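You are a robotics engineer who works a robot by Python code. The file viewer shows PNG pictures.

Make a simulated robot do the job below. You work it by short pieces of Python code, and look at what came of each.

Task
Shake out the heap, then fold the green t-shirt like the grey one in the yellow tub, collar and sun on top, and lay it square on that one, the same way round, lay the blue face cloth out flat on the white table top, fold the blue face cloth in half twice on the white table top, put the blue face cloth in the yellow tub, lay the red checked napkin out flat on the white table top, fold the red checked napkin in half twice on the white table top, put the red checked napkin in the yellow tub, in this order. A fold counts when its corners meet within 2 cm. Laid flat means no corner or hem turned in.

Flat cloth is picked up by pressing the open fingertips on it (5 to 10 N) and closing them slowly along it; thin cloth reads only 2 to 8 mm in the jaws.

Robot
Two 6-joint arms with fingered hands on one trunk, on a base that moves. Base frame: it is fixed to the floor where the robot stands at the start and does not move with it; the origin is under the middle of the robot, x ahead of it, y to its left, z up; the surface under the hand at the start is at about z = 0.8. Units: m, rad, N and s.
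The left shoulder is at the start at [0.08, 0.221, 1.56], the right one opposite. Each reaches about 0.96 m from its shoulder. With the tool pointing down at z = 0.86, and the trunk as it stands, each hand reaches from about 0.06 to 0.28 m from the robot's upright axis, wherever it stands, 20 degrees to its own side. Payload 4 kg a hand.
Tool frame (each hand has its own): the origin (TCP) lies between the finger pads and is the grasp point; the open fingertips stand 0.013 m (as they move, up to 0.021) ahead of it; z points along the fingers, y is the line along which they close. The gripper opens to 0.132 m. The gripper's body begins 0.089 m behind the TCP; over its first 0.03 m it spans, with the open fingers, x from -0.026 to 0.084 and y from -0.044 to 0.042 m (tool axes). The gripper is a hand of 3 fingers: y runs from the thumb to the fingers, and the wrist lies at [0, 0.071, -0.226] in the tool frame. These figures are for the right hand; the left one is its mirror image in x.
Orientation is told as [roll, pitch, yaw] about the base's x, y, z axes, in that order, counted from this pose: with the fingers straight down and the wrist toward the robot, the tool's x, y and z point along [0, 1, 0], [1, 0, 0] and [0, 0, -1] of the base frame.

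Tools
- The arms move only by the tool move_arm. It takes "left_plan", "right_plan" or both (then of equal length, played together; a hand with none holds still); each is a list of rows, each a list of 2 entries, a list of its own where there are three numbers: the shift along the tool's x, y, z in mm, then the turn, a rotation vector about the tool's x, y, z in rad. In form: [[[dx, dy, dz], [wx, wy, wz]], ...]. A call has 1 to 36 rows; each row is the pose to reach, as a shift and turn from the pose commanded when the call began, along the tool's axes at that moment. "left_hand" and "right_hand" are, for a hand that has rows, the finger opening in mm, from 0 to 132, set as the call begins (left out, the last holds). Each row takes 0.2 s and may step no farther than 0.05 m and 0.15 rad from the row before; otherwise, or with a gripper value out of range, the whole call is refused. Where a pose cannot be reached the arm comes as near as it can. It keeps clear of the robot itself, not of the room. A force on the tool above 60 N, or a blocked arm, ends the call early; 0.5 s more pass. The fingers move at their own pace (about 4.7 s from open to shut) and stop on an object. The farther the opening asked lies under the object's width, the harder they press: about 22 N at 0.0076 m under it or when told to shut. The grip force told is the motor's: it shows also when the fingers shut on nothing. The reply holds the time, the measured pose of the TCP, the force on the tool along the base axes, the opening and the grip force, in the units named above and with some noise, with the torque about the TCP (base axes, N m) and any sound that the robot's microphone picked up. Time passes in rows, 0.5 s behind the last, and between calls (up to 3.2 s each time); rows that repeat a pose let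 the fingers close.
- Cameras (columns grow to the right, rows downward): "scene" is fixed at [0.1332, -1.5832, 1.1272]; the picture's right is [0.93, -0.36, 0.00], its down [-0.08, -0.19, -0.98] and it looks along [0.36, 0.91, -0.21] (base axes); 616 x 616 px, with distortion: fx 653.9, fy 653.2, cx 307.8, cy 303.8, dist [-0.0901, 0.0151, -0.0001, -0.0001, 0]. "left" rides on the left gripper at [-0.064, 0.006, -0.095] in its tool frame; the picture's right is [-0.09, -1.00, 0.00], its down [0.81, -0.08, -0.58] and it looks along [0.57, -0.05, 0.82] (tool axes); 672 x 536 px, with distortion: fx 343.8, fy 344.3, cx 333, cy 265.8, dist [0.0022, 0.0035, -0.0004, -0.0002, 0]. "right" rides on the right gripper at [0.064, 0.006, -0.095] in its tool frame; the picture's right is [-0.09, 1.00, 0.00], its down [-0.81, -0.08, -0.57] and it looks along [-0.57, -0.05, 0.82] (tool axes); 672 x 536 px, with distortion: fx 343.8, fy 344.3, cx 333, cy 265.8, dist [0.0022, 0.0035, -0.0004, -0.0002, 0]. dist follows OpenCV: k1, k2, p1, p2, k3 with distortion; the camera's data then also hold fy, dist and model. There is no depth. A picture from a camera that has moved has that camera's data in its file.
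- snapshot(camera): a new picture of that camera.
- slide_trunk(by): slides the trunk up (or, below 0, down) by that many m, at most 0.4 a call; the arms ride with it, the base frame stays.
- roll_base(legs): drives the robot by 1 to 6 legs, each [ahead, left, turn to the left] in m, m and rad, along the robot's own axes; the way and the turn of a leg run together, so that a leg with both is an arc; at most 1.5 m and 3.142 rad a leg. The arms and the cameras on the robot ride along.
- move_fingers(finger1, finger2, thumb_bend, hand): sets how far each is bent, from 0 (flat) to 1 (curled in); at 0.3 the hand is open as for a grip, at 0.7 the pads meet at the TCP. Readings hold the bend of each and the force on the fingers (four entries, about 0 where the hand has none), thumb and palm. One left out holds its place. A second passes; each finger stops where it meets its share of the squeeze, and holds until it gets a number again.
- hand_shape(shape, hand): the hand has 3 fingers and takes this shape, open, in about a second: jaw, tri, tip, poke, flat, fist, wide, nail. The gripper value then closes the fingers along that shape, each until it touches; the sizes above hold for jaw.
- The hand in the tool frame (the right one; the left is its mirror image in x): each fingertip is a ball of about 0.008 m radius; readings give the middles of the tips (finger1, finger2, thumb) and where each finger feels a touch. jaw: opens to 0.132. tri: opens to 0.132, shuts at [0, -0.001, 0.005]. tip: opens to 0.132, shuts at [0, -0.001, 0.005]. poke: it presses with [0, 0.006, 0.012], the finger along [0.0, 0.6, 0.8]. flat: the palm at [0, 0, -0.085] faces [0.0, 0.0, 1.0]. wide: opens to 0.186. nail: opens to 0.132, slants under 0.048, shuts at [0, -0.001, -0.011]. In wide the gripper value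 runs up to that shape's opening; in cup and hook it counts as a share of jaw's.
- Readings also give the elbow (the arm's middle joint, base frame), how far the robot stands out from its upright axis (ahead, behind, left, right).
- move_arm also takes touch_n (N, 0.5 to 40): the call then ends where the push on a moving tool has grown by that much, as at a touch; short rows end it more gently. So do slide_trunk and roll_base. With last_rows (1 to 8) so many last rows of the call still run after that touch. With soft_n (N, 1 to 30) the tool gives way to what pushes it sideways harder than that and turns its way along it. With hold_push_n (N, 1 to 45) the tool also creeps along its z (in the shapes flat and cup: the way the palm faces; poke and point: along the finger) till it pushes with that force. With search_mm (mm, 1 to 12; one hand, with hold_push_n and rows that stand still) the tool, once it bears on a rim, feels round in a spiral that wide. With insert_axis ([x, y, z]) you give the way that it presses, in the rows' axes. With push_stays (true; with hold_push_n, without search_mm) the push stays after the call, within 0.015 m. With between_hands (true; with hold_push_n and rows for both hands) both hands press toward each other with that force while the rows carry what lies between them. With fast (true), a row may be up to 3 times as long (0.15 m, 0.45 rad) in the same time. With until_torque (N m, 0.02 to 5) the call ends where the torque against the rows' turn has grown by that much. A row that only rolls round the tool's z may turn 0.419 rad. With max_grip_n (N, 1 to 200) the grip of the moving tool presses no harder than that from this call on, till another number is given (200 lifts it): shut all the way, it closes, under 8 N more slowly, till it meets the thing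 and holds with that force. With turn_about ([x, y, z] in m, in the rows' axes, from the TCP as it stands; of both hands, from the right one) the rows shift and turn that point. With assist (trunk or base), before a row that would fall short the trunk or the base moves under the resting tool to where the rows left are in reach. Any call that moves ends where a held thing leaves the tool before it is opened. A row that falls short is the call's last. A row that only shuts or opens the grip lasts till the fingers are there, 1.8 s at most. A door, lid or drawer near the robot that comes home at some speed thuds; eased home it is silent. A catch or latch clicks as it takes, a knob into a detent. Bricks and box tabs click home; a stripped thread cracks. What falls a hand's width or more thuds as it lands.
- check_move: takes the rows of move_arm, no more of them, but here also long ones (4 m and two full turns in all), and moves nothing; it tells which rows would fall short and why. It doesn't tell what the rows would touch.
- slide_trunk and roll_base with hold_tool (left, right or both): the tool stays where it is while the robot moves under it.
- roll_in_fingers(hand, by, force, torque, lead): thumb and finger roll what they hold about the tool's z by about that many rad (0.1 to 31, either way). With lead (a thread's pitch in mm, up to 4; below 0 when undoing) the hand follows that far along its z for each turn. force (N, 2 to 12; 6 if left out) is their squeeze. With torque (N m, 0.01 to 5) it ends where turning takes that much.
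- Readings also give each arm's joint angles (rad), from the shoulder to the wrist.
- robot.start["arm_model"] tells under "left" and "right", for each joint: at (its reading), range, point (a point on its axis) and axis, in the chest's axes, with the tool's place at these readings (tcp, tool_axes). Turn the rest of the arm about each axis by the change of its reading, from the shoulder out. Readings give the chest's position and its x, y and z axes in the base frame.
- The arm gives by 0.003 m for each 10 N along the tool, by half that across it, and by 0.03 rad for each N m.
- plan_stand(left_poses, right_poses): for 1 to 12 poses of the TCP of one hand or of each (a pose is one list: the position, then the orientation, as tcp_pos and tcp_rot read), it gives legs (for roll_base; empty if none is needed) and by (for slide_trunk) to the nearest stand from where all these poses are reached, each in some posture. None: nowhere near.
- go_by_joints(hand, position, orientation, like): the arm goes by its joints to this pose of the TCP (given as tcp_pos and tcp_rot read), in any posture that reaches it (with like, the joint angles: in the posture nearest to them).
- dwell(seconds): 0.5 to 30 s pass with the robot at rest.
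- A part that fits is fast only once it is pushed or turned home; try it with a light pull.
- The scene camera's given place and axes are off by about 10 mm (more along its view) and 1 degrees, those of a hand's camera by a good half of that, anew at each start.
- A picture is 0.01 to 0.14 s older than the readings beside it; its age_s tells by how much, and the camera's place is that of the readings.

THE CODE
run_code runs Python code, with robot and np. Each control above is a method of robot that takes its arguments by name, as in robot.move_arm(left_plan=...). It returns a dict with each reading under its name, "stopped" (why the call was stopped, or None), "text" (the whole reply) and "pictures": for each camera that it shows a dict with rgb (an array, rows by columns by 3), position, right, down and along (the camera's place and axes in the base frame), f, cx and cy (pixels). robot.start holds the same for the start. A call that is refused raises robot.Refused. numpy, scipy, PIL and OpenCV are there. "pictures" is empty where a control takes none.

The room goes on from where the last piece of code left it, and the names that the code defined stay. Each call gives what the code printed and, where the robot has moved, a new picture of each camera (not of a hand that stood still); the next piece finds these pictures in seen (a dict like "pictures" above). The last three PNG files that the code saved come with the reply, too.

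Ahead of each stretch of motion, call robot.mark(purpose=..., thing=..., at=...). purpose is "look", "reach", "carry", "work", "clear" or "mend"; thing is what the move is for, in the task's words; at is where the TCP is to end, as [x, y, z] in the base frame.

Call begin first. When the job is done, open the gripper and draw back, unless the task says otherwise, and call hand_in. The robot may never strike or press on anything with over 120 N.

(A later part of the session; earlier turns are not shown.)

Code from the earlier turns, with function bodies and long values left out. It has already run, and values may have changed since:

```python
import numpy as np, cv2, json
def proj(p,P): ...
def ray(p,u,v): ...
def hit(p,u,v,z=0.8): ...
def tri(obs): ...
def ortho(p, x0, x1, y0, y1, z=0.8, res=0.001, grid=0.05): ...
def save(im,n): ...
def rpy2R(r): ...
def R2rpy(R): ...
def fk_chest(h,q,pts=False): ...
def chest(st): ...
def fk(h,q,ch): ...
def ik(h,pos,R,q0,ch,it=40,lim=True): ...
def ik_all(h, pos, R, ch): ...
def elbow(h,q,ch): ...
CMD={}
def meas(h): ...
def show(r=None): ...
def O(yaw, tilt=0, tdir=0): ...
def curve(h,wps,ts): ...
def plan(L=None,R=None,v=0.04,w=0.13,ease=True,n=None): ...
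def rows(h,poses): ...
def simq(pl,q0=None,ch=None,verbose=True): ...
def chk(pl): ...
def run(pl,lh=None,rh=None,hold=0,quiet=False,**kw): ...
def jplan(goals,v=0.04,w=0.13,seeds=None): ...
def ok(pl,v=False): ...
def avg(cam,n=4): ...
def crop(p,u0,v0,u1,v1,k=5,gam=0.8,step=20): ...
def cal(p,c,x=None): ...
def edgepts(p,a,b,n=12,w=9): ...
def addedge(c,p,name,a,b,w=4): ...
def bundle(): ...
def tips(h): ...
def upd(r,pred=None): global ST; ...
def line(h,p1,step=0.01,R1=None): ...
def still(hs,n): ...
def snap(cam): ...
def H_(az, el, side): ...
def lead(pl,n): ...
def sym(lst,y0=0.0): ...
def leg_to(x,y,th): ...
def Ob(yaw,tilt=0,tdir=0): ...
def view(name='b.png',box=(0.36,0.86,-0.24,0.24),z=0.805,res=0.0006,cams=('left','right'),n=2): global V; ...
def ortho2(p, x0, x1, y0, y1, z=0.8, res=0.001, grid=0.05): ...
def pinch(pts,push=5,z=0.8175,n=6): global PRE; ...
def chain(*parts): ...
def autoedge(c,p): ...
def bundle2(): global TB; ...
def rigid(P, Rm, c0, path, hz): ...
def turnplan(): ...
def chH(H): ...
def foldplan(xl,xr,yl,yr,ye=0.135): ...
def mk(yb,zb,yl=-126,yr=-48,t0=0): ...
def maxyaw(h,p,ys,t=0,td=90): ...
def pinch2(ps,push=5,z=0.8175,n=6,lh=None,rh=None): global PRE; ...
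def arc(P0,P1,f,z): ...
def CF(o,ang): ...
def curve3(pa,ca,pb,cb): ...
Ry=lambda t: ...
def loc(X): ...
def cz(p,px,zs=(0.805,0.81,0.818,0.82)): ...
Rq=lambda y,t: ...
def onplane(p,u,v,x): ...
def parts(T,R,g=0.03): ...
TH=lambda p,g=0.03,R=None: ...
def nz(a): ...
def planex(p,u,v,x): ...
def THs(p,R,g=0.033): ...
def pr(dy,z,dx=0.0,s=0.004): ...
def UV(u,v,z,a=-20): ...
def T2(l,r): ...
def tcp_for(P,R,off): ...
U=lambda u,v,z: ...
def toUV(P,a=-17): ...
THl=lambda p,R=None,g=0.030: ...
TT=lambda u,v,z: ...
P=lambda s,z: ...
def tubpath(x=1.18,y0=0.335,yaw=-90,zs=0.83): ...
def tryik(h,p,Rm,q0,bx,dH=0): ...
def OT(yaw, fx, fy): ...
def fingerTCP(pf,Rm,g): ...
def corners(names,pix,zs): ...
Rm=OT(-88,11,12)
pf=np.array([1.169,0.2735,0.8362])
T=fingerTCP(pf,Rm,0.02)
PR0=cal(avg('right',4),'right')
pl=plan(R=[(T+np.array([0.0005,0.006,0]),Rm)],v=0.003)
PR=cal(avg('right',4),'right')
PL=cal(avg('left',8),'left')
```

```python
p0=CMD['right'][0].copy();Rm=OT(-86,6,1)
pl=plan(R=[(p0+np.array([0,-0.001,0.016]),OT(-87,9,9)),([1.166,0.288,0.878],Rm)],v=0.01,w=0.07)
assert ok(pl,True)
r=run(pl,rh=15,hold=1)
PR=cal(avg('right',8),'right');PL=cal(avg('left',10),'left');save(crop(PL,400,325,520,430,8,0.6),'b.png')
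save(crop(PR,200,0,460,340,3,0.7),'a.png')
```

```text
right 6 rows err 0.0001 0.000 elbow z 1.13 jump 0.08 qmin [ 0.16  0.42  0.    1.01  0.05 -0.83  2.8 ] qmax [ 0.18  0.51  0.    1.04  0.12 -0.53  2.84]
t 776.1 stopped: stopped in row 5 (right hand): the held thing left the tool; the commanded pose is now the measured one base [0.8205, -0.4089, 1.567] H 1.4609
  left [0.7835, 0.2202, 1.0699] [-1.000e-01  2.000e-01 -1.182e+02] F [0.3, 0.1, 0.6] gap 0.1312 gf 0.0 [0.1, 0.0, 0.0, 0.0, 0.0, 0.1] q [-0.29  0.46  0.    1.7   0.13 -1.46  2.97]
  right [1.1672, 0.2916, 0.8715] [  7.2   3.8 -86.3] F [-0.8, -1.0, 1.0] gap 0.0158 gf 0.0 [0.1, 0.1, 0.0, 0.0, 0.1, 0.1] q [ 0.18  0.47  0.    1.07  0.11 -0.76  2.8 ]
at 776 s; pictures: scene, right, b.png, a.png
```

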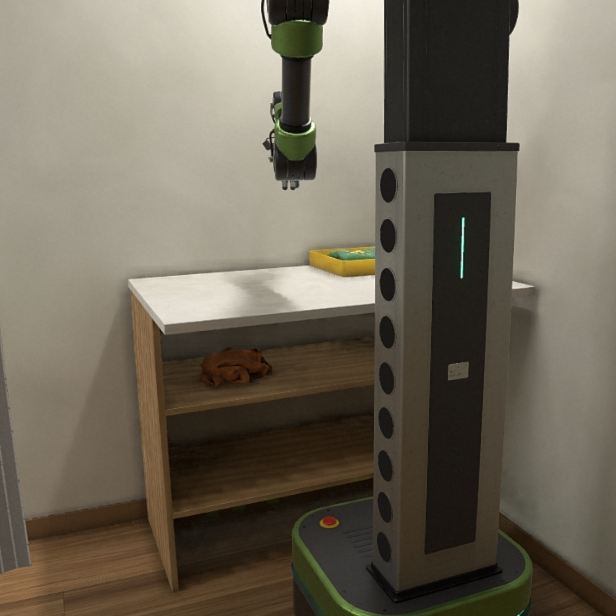

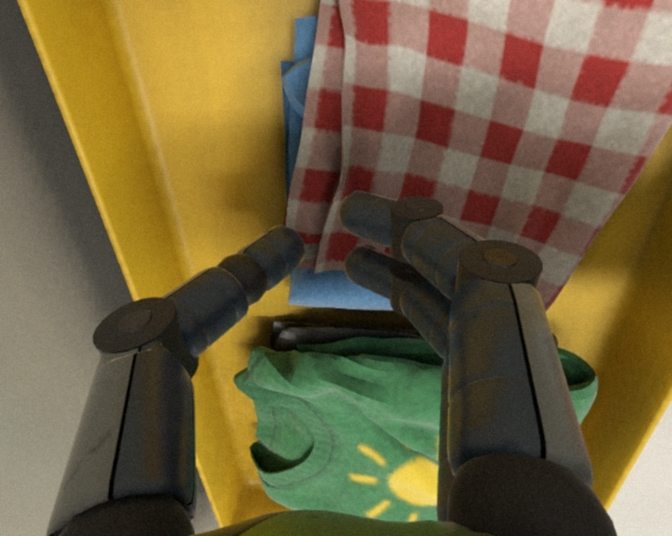

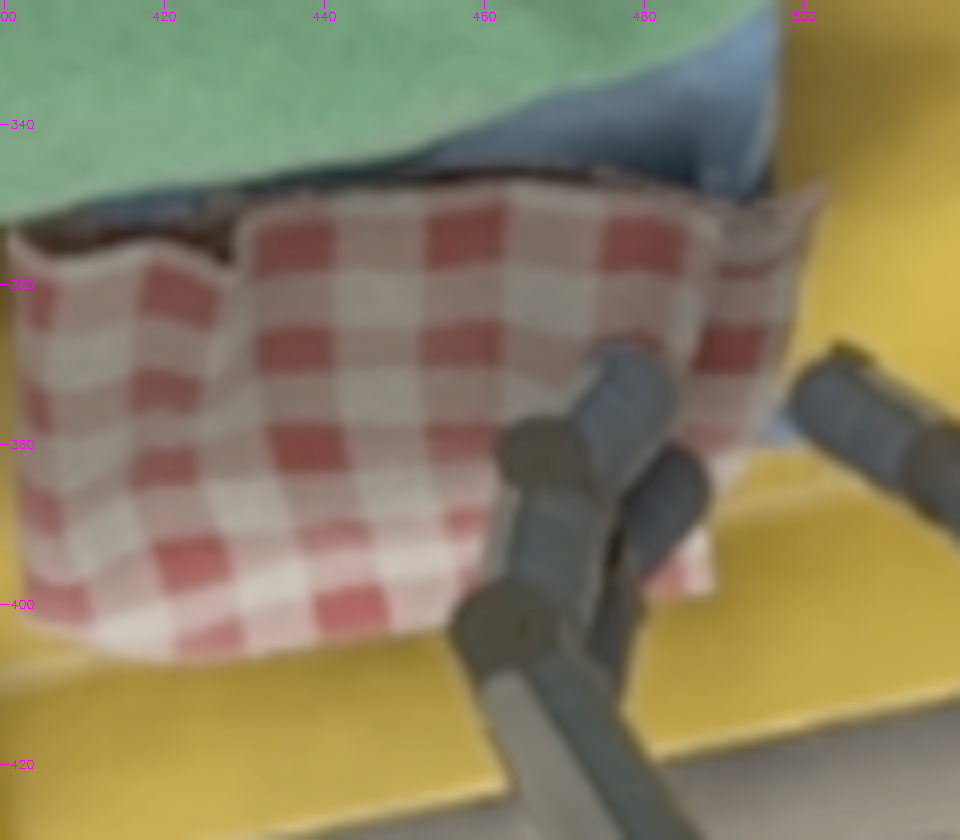

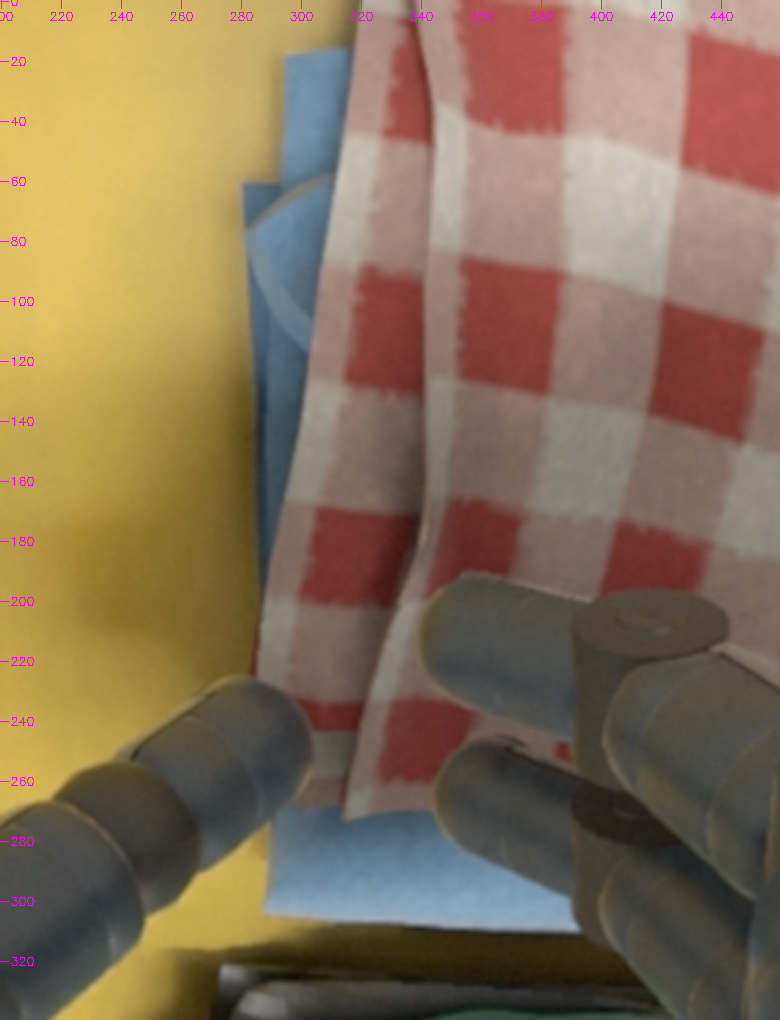

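```python
print(T2((489.3,351),(314,273)))
for z in (0.84,0.844,0.848): print('L2',hit(PL,503,347,z).round(4),proj(PR,hit(PL,503,347,z)).round(0))
corners(['L3?','L3 hem','L3 hem2','L4 hem','L4 hem2','fcA','fcB','fcC','fcC','fc tube'],[(283,236),(288,200),(294,168),(332,202),(341,168),(295,18),(280,61),(281,77),(281,77),(288,303)],[0.842,0.842,0.842,0.846,0.846,0.81,0.807,0.835,0.825,0.834])
print(proj(PL,hit(PR,281,77,0.835)),proj(PL,hit(PR,281,77,0.825)))
```

```text
(array([1.1418, 0.2992, 0.8442]), np.float64(0.8))
L2 [1.1458 0.3179 0.84  ] [277. 261.]
L2 [1.1406 0.3169 0.844 ] [278. 275.]
L2 [1.1354 0.3159 0.848 ] [280. 288.]
L3? [1.1597 0.313  0.842 ]
L3 hem [1.1766 0.3092 0.842 ]
L3 hem2 [1.1901 0.3054 0.842 ]
L4 hem [1.1768 0.2897 0.846 ]
L4 hem2 [1.1907 0.2857 0.846 ]
fcA [1.245 0.306 0.81 ]
fcB [1.2299 0.3146 0.807 ]
fcC [1.2232 0.3089 0.835 ]
fcC [1.2234 0.311  0.825 ]
fc tube [1.1175 0.3162 0.834 ]
[501.2039053  378.95977179] [500.02675306 373.12700118]
at 776 s; pictures: none, as the robot has not moved
```

```python
def thumbTCP(pt,Rm,g): return np.array(pt)-Rm@np.array([0,-g/2-0.009,0.004])
Rm=OT(-88,4,-4);g=0.0155
pt=np.array([1.172,0.3045,0.833]);T=thumbTCP(pt,Rm,g);print(T,parts(T,Rm,g))
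pl=plan(R=[(T+np.array([0,0,0.018]),Rm),(T,Rm)],v=0.006,w=0.06)
assert ok(pl,True)
r=run(pl,hold=1)
PR0=cal(avg('right',4),'right');PL=cal(avg('left',8),'left');save(crop(PL,420,325,540,430,8,0.6),'b.png')
save(crop(PR0,230,20,430,350,3,0.7),'a.png')
```

```text
[1.17226358 0.28808119 0.83818803] {'thumb': array([1.172, 0.304, 0.833]), 'f1': array([1.185, 0.272, 0.835]), 'f2': array([1.161, 0.272, 0.834]), 'tknuck': array([1.167, 0.341, 0.882]), 'cam': array([1.249, 0.292, 0.944]), 'wrist': array([1.159, 0.233, 1.068])}
right 8 rows err 0.0001 0.000 elbow z 1.15 jump 0.09 qmin [ 0.18  0.5   0.    0.71  0.11 -0.79  2.81] qmax [ 0.2   0.64  0.    1.01  0.12 -0.72  2.83]
t 778.0 stopped: None base [0.8205, -0.4089, 1.567] H 1.4609
  left [0.7834, 0.22, 1.0699] [-1.000e-01  3.000e-01 -1.182e+02] F [0.2, 0.4, 0.6] gap 0.1312 gf 0.1 [0.0, 0.0, 0.0, 0.1, 0.1, 0.1] q [-0.29  0.46  0.    1.7   0.13 -1.46  2.97]
  right [1.1726, 0.2883, 0.8385] [  3.7  -3.9 -88.2] F [-0.5, -1.0, 2.3] gap 0.0157 gf 0.1 [0.0, 0.0, 0.0, 0.0, 0.0, 0.0] q [ 0.2   0.61  0.    0.76  0.13 -0.74  2.82]
at 778 s; pictures: scene, right, b.png, a.png
```

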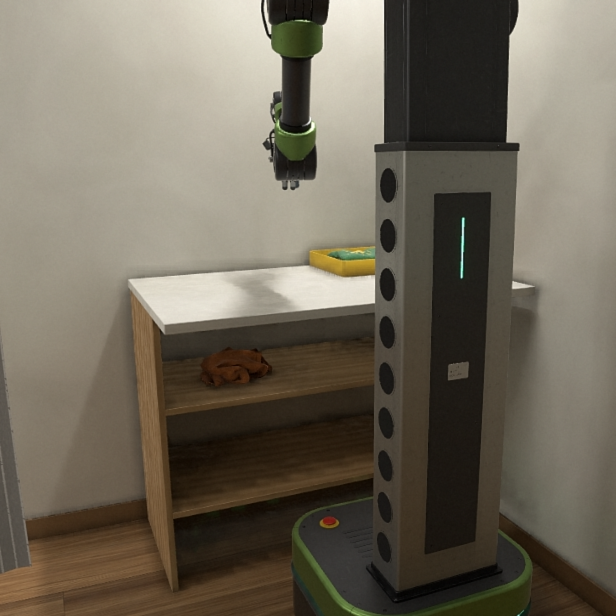

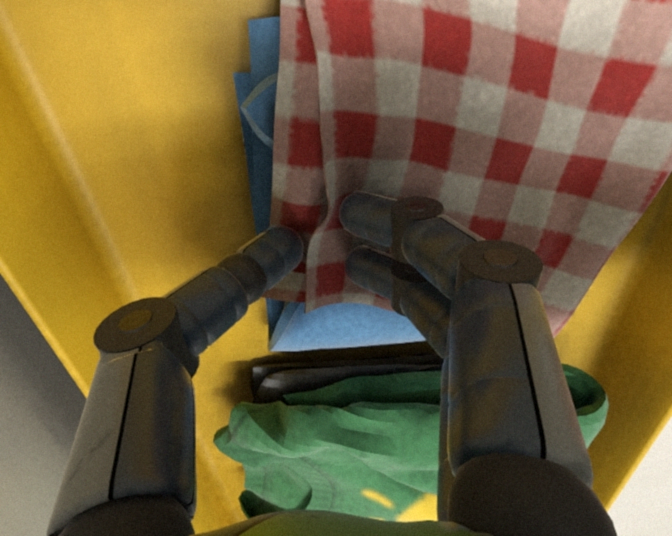

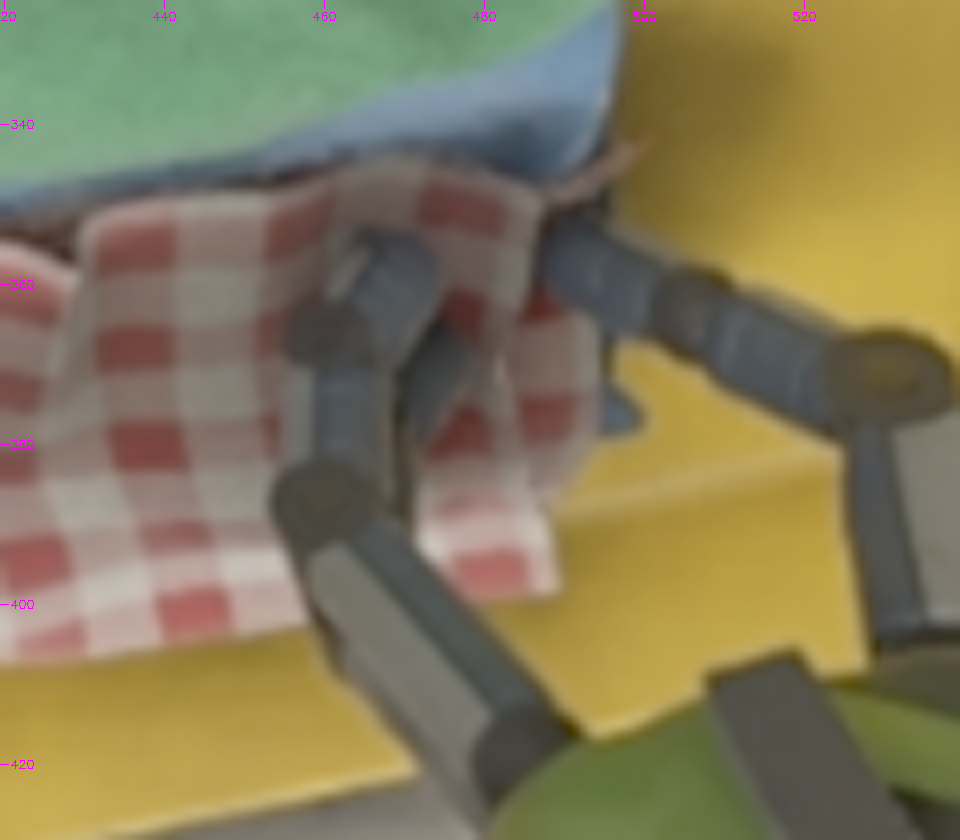

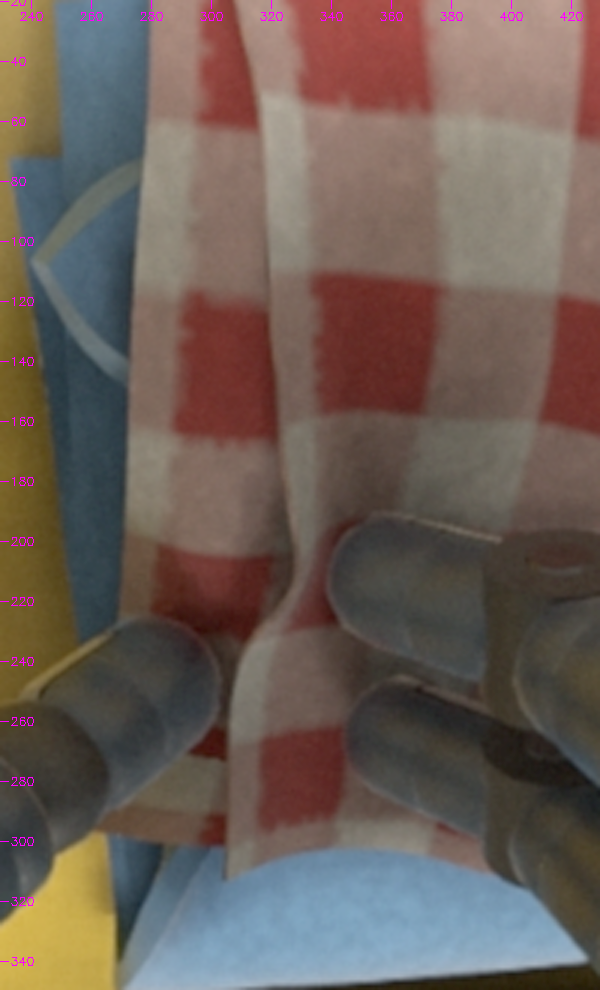

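```python
p0=CMD['right'][0].copy()
pl={'right':[(p0+np.array([0,dy,0]),Rm) for dy in (0.001,0.003,0.005,0.005,0.005)]}
r=run(pl,rh=5)
print(r['right_fingertips'])
PR=cal(avg('right',4),'right');PL=cal(avg('left',8),'left');save(crop(PL,420,325,540,430,8,0.6),'b.png')
save(np.hstack([np.array(crop(PR0,220,20,420,350,3,0.7)),np.array(crop(PR,220,20,420,350,3,0.7))]),'a.png')
```

```text
t 779.7 stopped: None base [0.8205, -0.4089, 1.567] H 1.4609
  left [0.7835, 0.22, 1.0699] [-1.000e-01  3.000e-01 -1.182e+02] F [0.2, 0.0, 0.4] gap 0.1312 gf 0.1 [0.0, 0.1, 0.0, 0.0, 0.0, 0.0] q [-0.29  0.46  0.    1.7   0.13 -1.46  2.97]
  right [1.1722, 0.2936, 0.8381] [  4.1  -4.3 -88.2] F [-0.5, -1.1, 2.8] gap 0.0022 gf 1.8 [0.0, 0.0, 0.0, 0.1, 0.1, 0.1] q [ 0.19  0.64  0.    0.71  0.12 -0.73  2.82]
[[0.012, 0.008, 0.0036], [-0.0118, 0.0067, 0.0048], [0.0012, -0.007, 0.0036]]
at 780 s; pictures: scene, right, b.png, a.png
```

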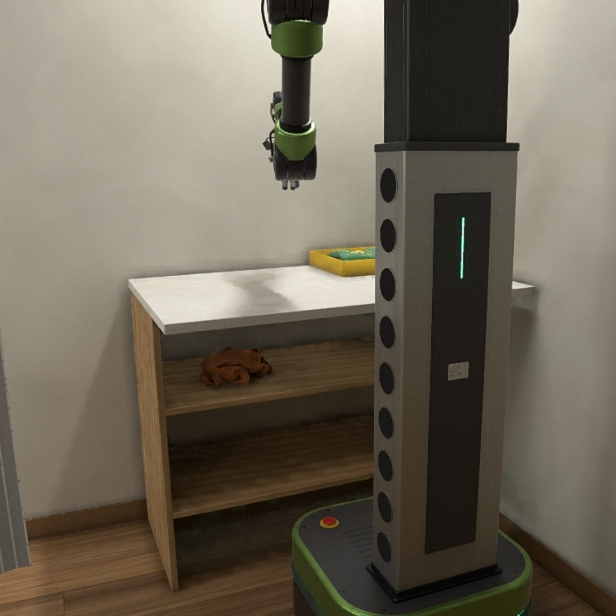

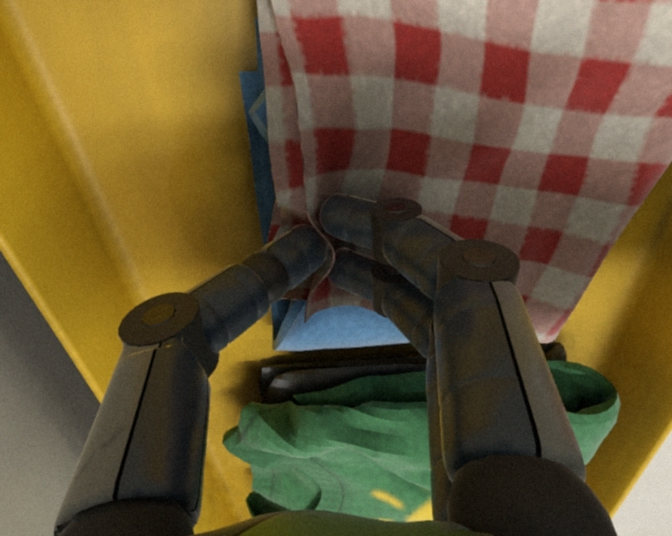

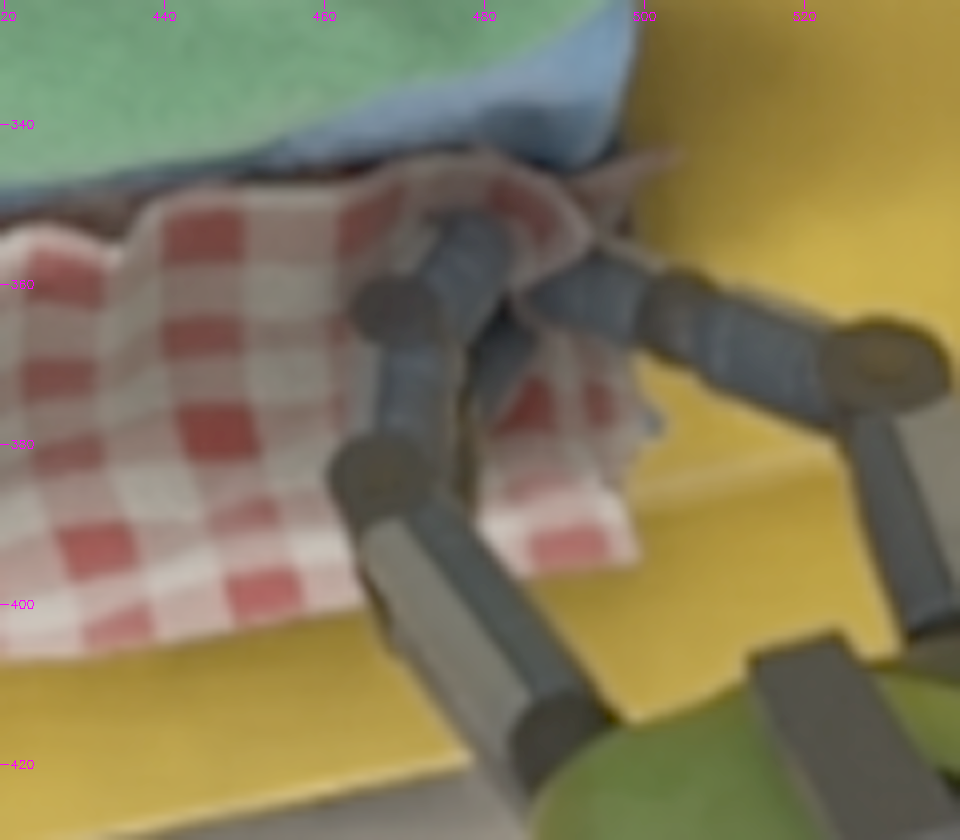

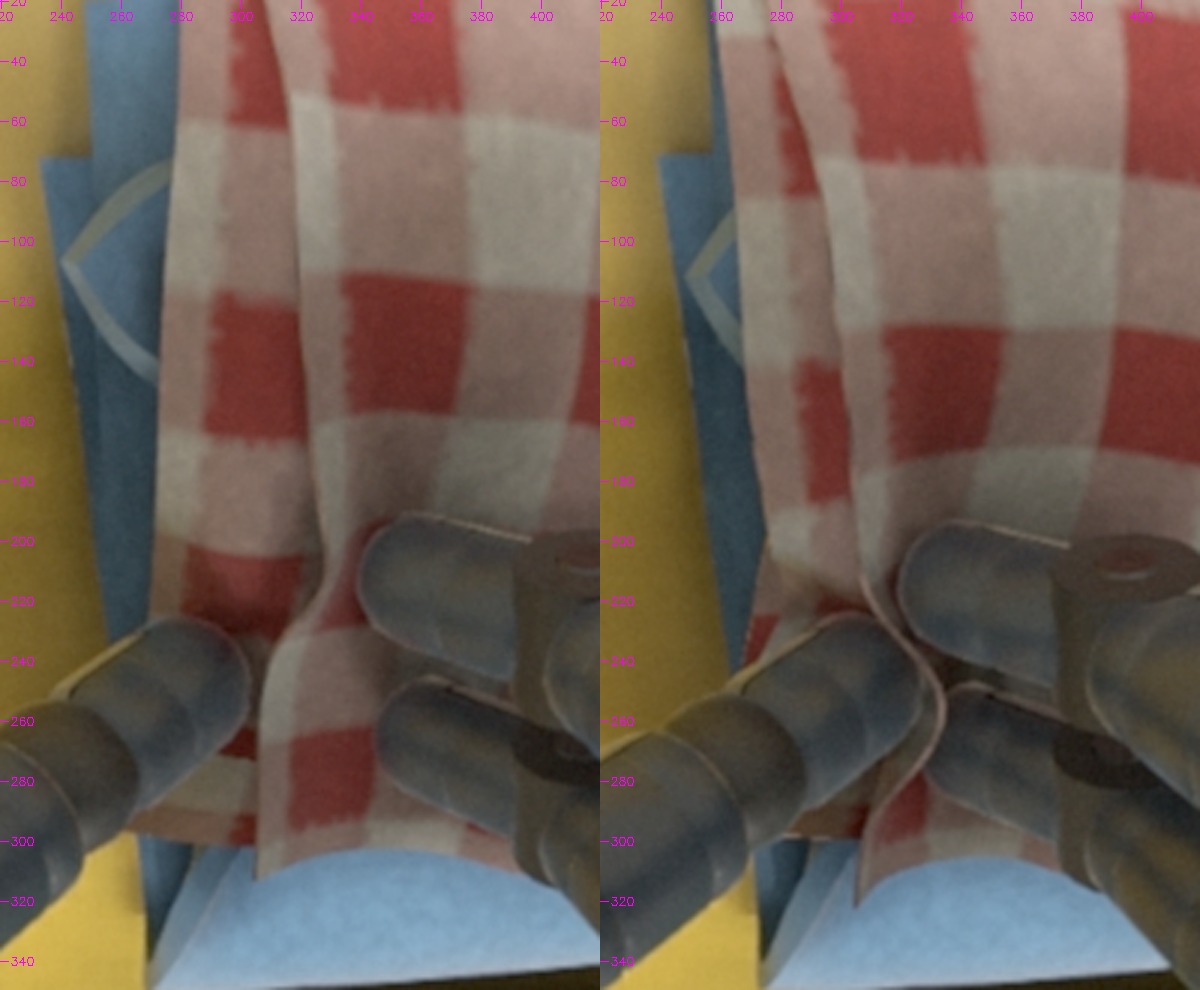

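```python
p0=CMD['right'][0].copy()
pl=plan(R=[(p0+np.array([0,0.001,0.014]),Rm)],v=0.005)
r=run(pl,hold=1)
print(r['right_fingertips'])
PR=cal(avg('right',6),'right');PL=cal(avg('left',10),'left');save(crop(PL,420,325,540,430,8,0.6),'b.png')
save(crop(PR,220,20,420,350,3,0.7),'a.png')
```

```text
t 782.3 stopped: None base [0.8205, -0.4089, 1.567] H 1.4609
  left [0.7835, 0.2201, 1.0699] [-1.000e-01  2.000e-01 -1.182e+02] F [0.1, 0.0, 0.6] gap 0.1312 gf 0.0 [0.0, 0.0, 0.0, 0.0, 0.0, 0.1] q [-0.29  0.46  0.    1.7   0.13 -1.46  2.97]
  right [1.1718, 0.2937, 0.8524] [  3.6  -4.2 -88.2] F [-0.7, -0.8, 1.0] gap 0.0016 gf 0.3 [0.0, 0.0, 0.0, 0.0, 0.1, 0.1] q [ 0.2   0.62  0.    0.79  0.12 -0.79  2.83]
[[0.0122, 0.0076, 0.0053], [-0.0121, 0.0086, 0.0054], [-0.0005, -0.0101, 0.005]]
at 782 s; pictures: scene, right, b.png, a.png
```

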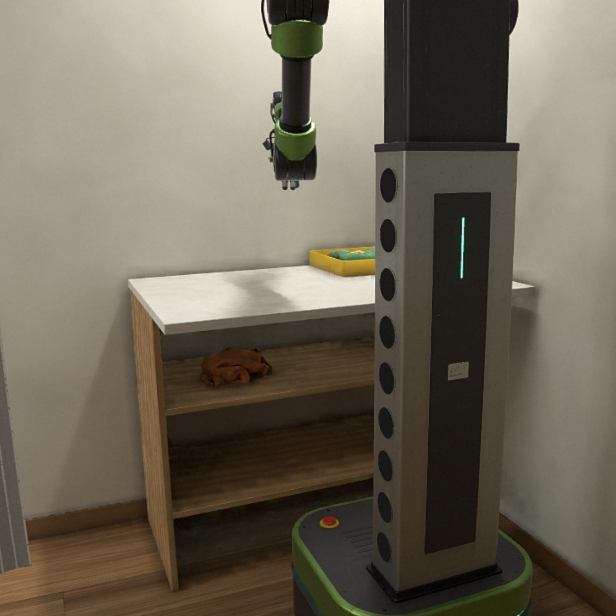

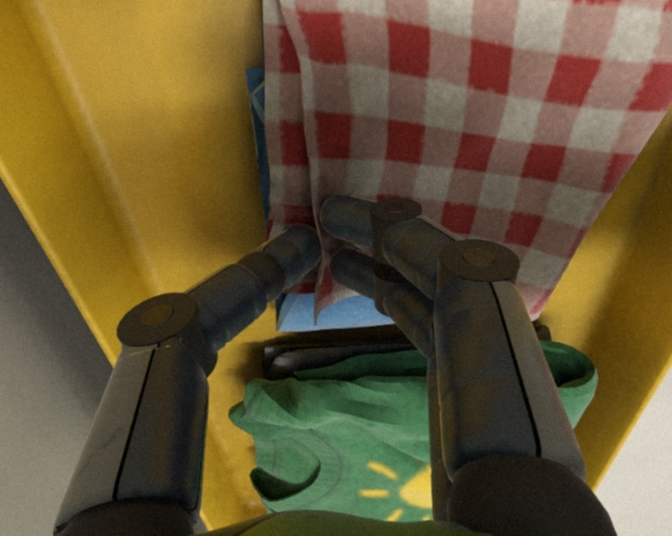

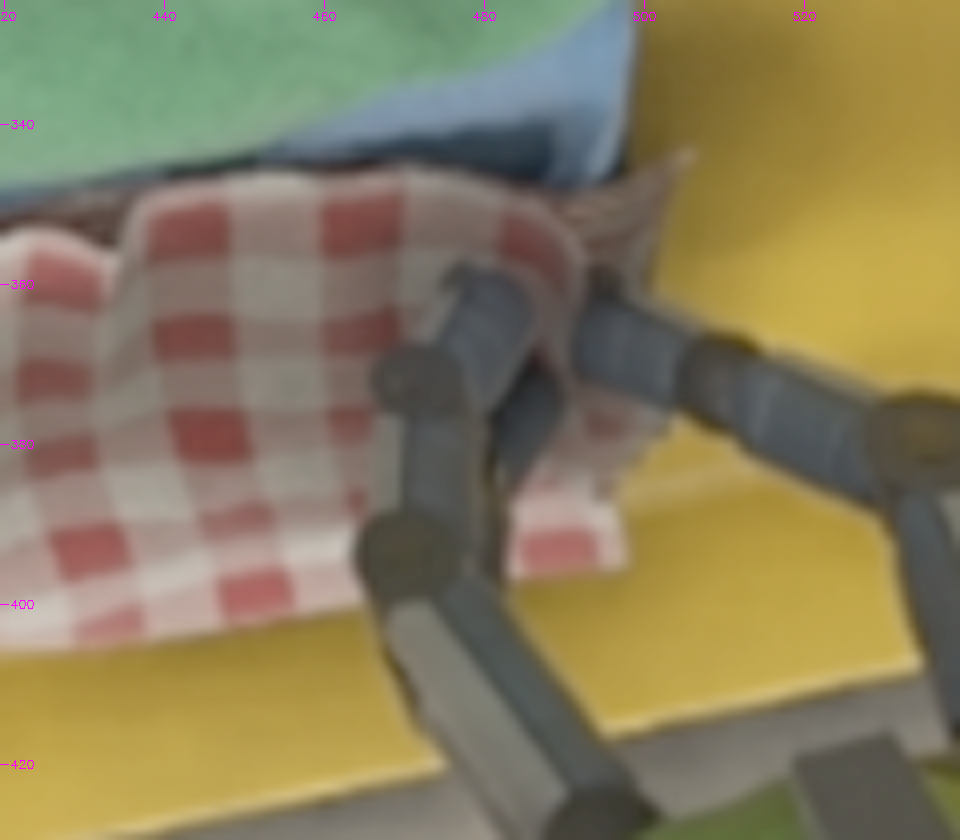

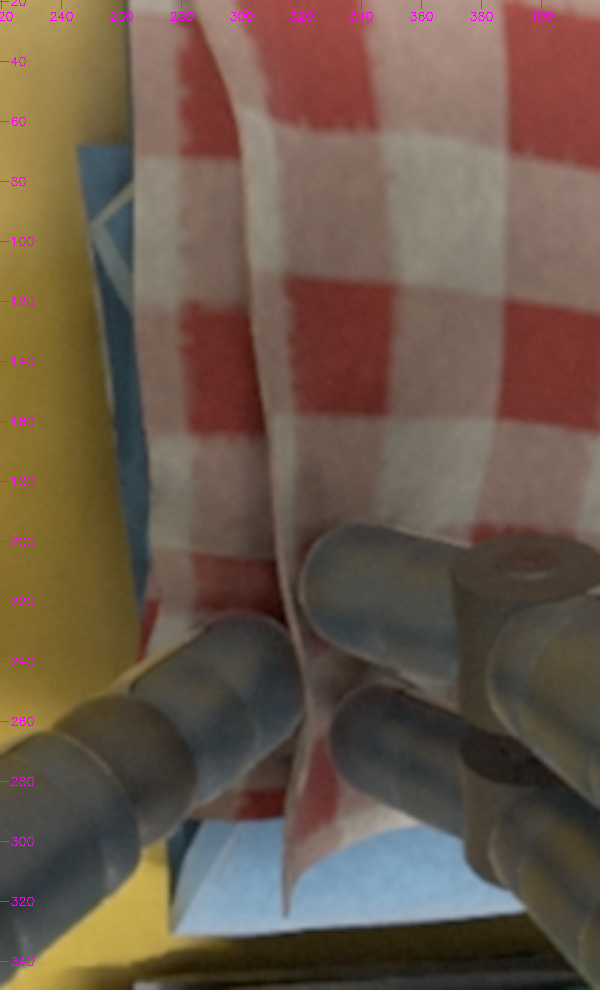

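```python
Rm2=OT(-88,4,8);g=0.022
W=[(fingerTCP([1.172,0.290,0.848],OT(-88,4,2),0.012),OT(-88,4,2)),(fingerTCP([1.173,0.301,0.844],Rm2,g),Rm2),(fingerTCP([1.174,0.305,0.841],Rm2,g),Rm2)]
print(parts(W[-1][0],Rm2,g))
pl=plan(R=W,v=0.005,w=0.05)
assert ok(pl,True)
run(pl,rh=22,quiet=True)
T=np.array([1.178,0.305,0.895]);Rm=OT(-86,2,2)
pl=plan(R=[(CMD['right'][0]+np.array([0,0,0.016]),None),(T,Rm)],v=0.012)
assert ok(pl,True)
r=run(pl,hold=1)
PR=cal(avg('right',8),'right');PL=cal(avg('left',10),'left');save(crop(PL,420,325,540,430,8,0.6),'b.png')
save(crop(PR,240,20,420,300,4,0.7),'a.png')
```

```text
{'thumb': array([1.172, 0.343, 0.847]), 'f1': array([1.186, 0.305, 0.842]), 'f2': array([1.162, 0.305, 0.84 ]), 'tknuck': array([1.167, 0.368, 0.903]), 'cam': array([1.25 , 0.306, 0.953]), 'wrist': array([1.16 , 0.221, 1.062])}
right 8 rows err 0.0002 0.000 elbow z 1.17 jump 0.04 qmin [ 0.19  0.57  0.    0.76  0.13 -0.75  2.72] qmax [ 0.2   0.63  0.    0.82  0.24 -0.54  2.82]
right 6 rows err 0.0002 0.000 elbow z 1.17 jump 0.08 qmin [ 0.2   0.57  0.    0.81  0.21 -0.84  2.74] qmax [ 0.23  0.58  0.    0.97  0.23 -0.56  2.75]
t 786.0 stopped: None base [0.8205, -0.4089, 1.567] H 1.4609
  left [0.7835, 0.2202, 1.0698] [-1.000e-01  2.000e-01 -1.182e+02] F [0.3, -0.1, 0.4] gap 0.1312 gf 0.0 [0.1, 0.0, 0.0, 0.0, 0.0, 0.0] q [-0.29  0.46  0.    1.7   0.13 -1.46  2.97]
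  right [1.1778, 0.3053, 0.8946] [  2.1   2.1 -85.7] F [-0.5, -0.7, 0.9] gap 0.0214 gf 0.1 [0.0, 0.0, 0.1, 0.0, 0.0, 0.0] q [ 0.23  0.55  0.    1.01  0.23 -0.85  2.74]
at 786 s; pictures: scene, right, b.png, a.png
```

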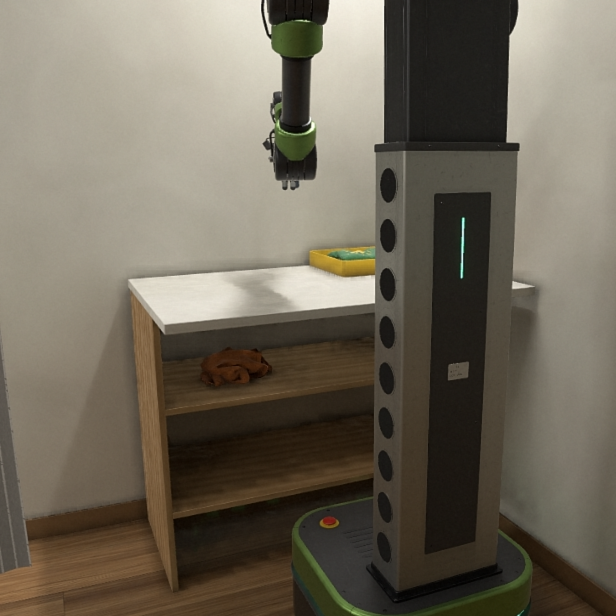

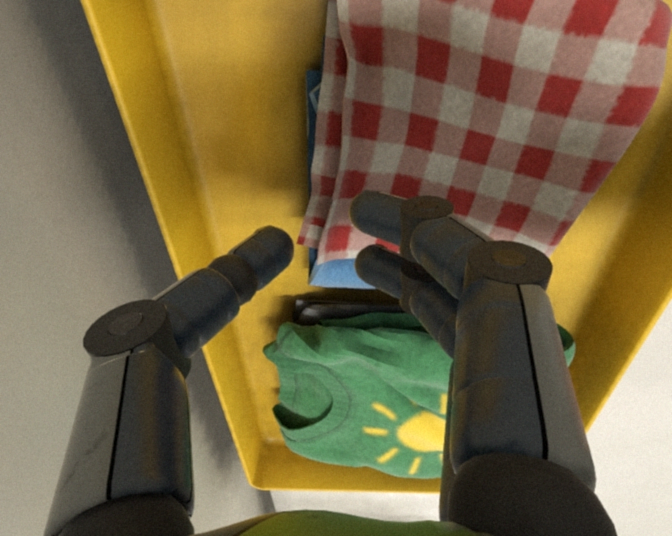

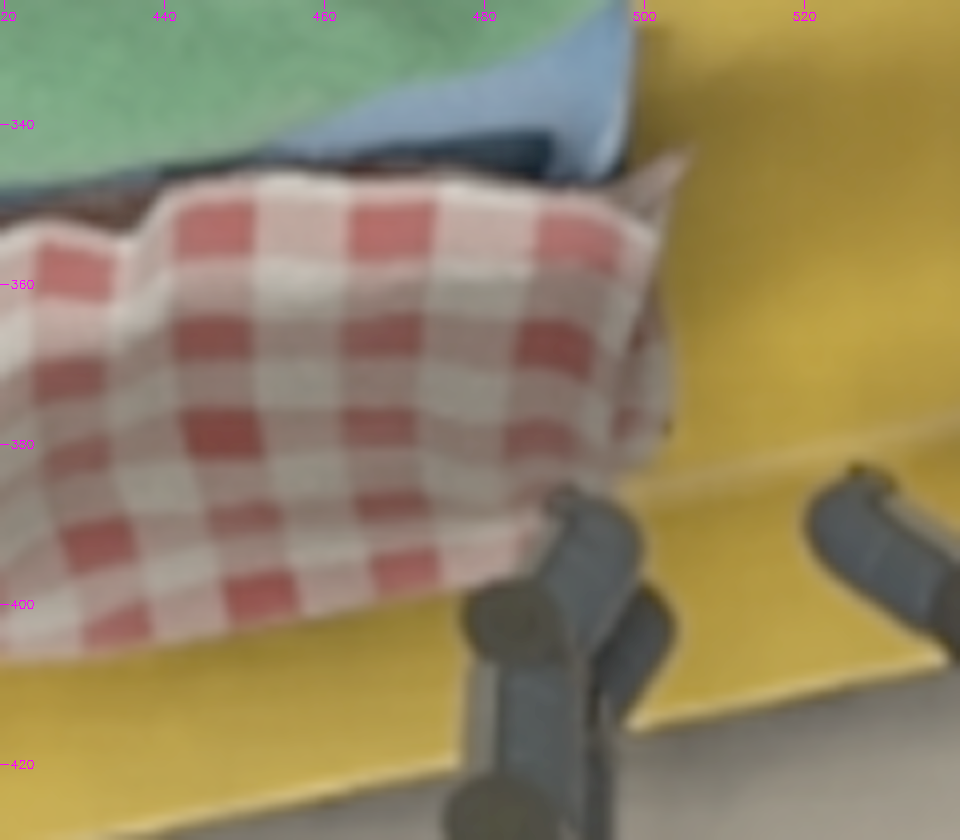

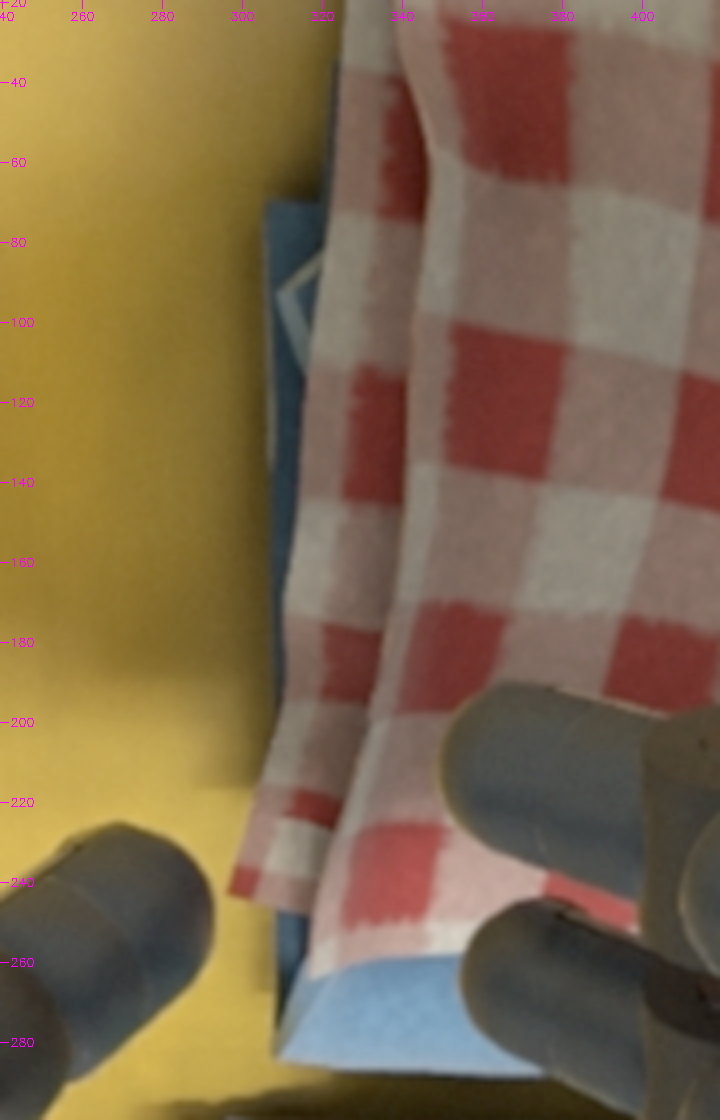

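```python
PR=cal(avg('right',16),'right');PL=cal(avg('left',20),'left')
save(crop(PL,478,335,515,390,18,0.6),'b.png');save(crop(PR,285,195,355,290,10,0.7),'a.png')
c4=T2((502,354),(316.5,264));c2=T2((506.5,343),(296.5,242.5))
print(c4,c2)
for z in (0.832,0.836,0.84): print('L3',hit(PR,304,221,z).round(4),proj(PL,hit(PR,304,221,z)).round(1))
corners(['fcB','fcC','fcC','fc tube'],[(306,70),(309,93),(309,93),(308,284)],[0.807,0.835,0.825,0.834])
```

```text
(array([1.1438, 0.3122, 0.8519]), np.float64(0.1)) (array([1.1468, 0.3247, 0.8343]), np.float64(0.2))
L3 [1.1591 0.32   0.832 ] [503.4 348.2]
L3 [1.161  0.3195 0.836 ] [504.3 351.4]
L3 [1.1629 0.3189 0.84  ] [505.2 354.7]
fcB [1.2296 0.317  0.807 ]
fcC [1.2225 0.3133 0.835 ]
fcC [1.2214 0.3143 0.825 ]
fc tube [1.1178 0.3201 0.834 ]
at 786 s; pictures: b.png, a.png
```

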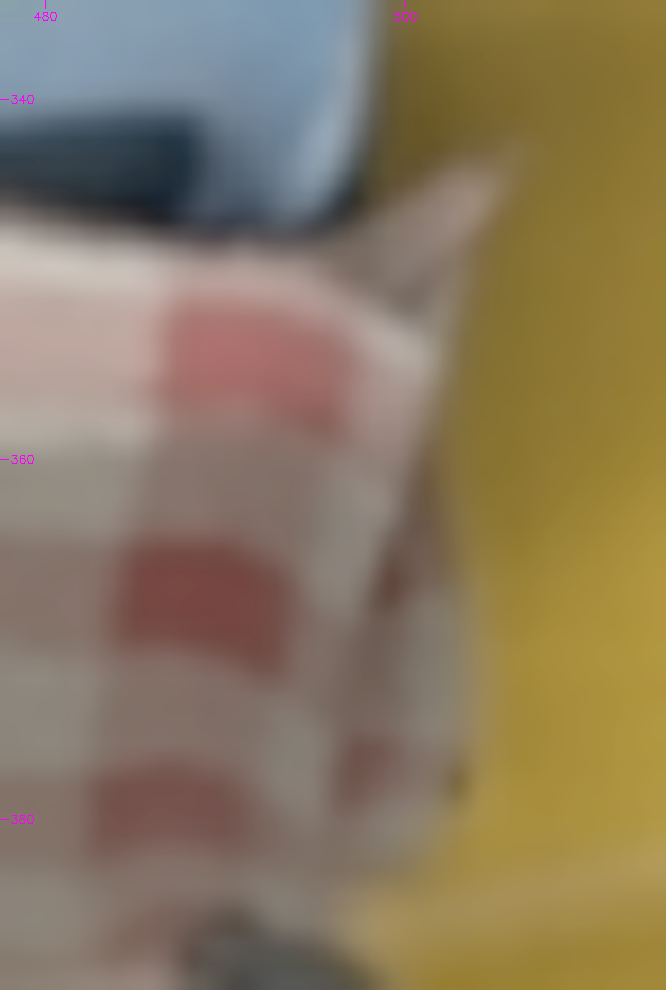

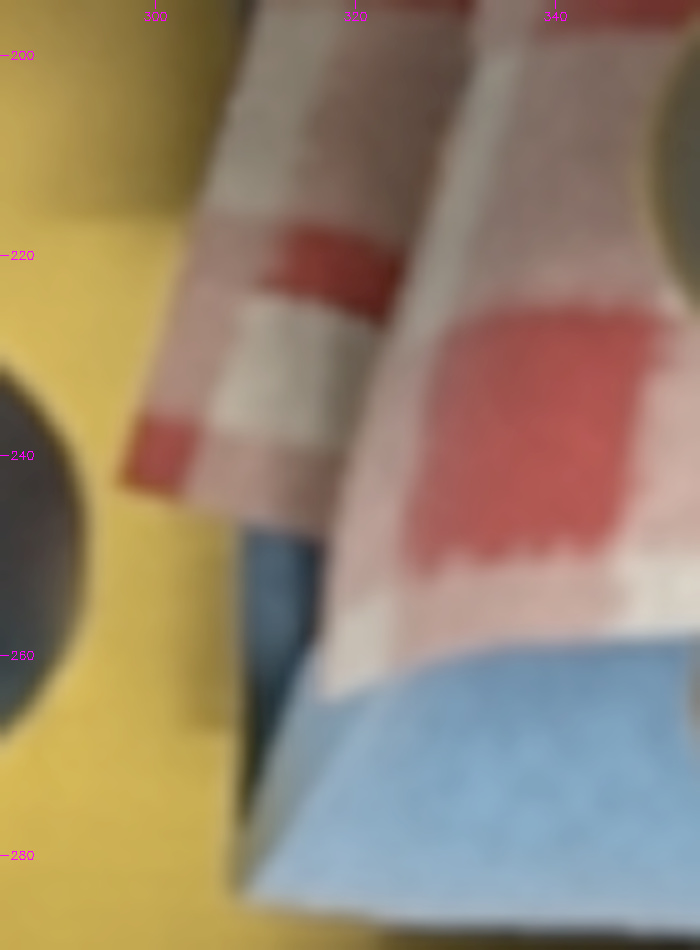

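```python
Rm=OT(-88,5,12);g=0.006
W=[(fingerTCP([1.155,0.303,0.868],Rm,g),Rm),(fingerTCP([1.158,0.307,0.848],Rm,g),Rm),(fingerTCP([1.160,0.310,0.831],Rm,g),Rm)]
print(parts(W[-1][0],Rm,g))
robot.mark(purpose='mend',thing='red checked napkin',at=list(map(float,W[-1][0])))
pl=plan(R=W,v=0.008,w=0.06)
assert ok(pl,True)
r=run(pl,rh=6,hold=2)
PR=cal(avg('right',4),'right');PL=cal(avg('left',8),'left');save(crop(PL,420,325,540,430,8,0.6),'b.png')
```

```text
{'thumb': array([1.159, 0.332, 0.837]), 'f1': array([1.172, 0.31 , 0.832]), 'f2': array([1.148, 0.31 , 0.83 ]), 'tknuck': array([1.153, 0.356, 0.895]), 'cam': array([1.234, 0.295, 0.942]), 'wrist': array([1.143, 0.203, 1.044])}
right 11 rows err 0.0002 0.000 elbow z 1.14 jump 0.07 qmin [ 0.17  0.46  0.    0.83  0.17 -0.82  2.73] qmax [ 0.22  0.56  0.    1.05  0.23 -0.46  2.8 ]
t 788.7 stopped: None base [0.8205, -0.4089, 1.567] H 1.4609
  left [0.7834, 0.22, 1.0699] [-1.000e-01  3.000e-01 -1.182e+02] F [0.4, -0.1, 0.5] gap 0.1312 gf 0.1 [0.0, 0.1, 0.1, 0.1, 0.0, 0.0] q [-0.29  0.46  0.    1.7   0.13 -1.46  2.97]
  right [1.1593, 0.3195, 0.839] [  5.7  11.3 -87.6] F [0.0, -1.4, 1.8] gap 0.0058 gf 0.1 [0.0, 0.0, 0.1, 0.0, 0.0, 0.0] q [ 0.18  0.51  0.    0.87  0.21 -0.48  2.75]
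at 789 s; pictures: scene, right, b.png
```

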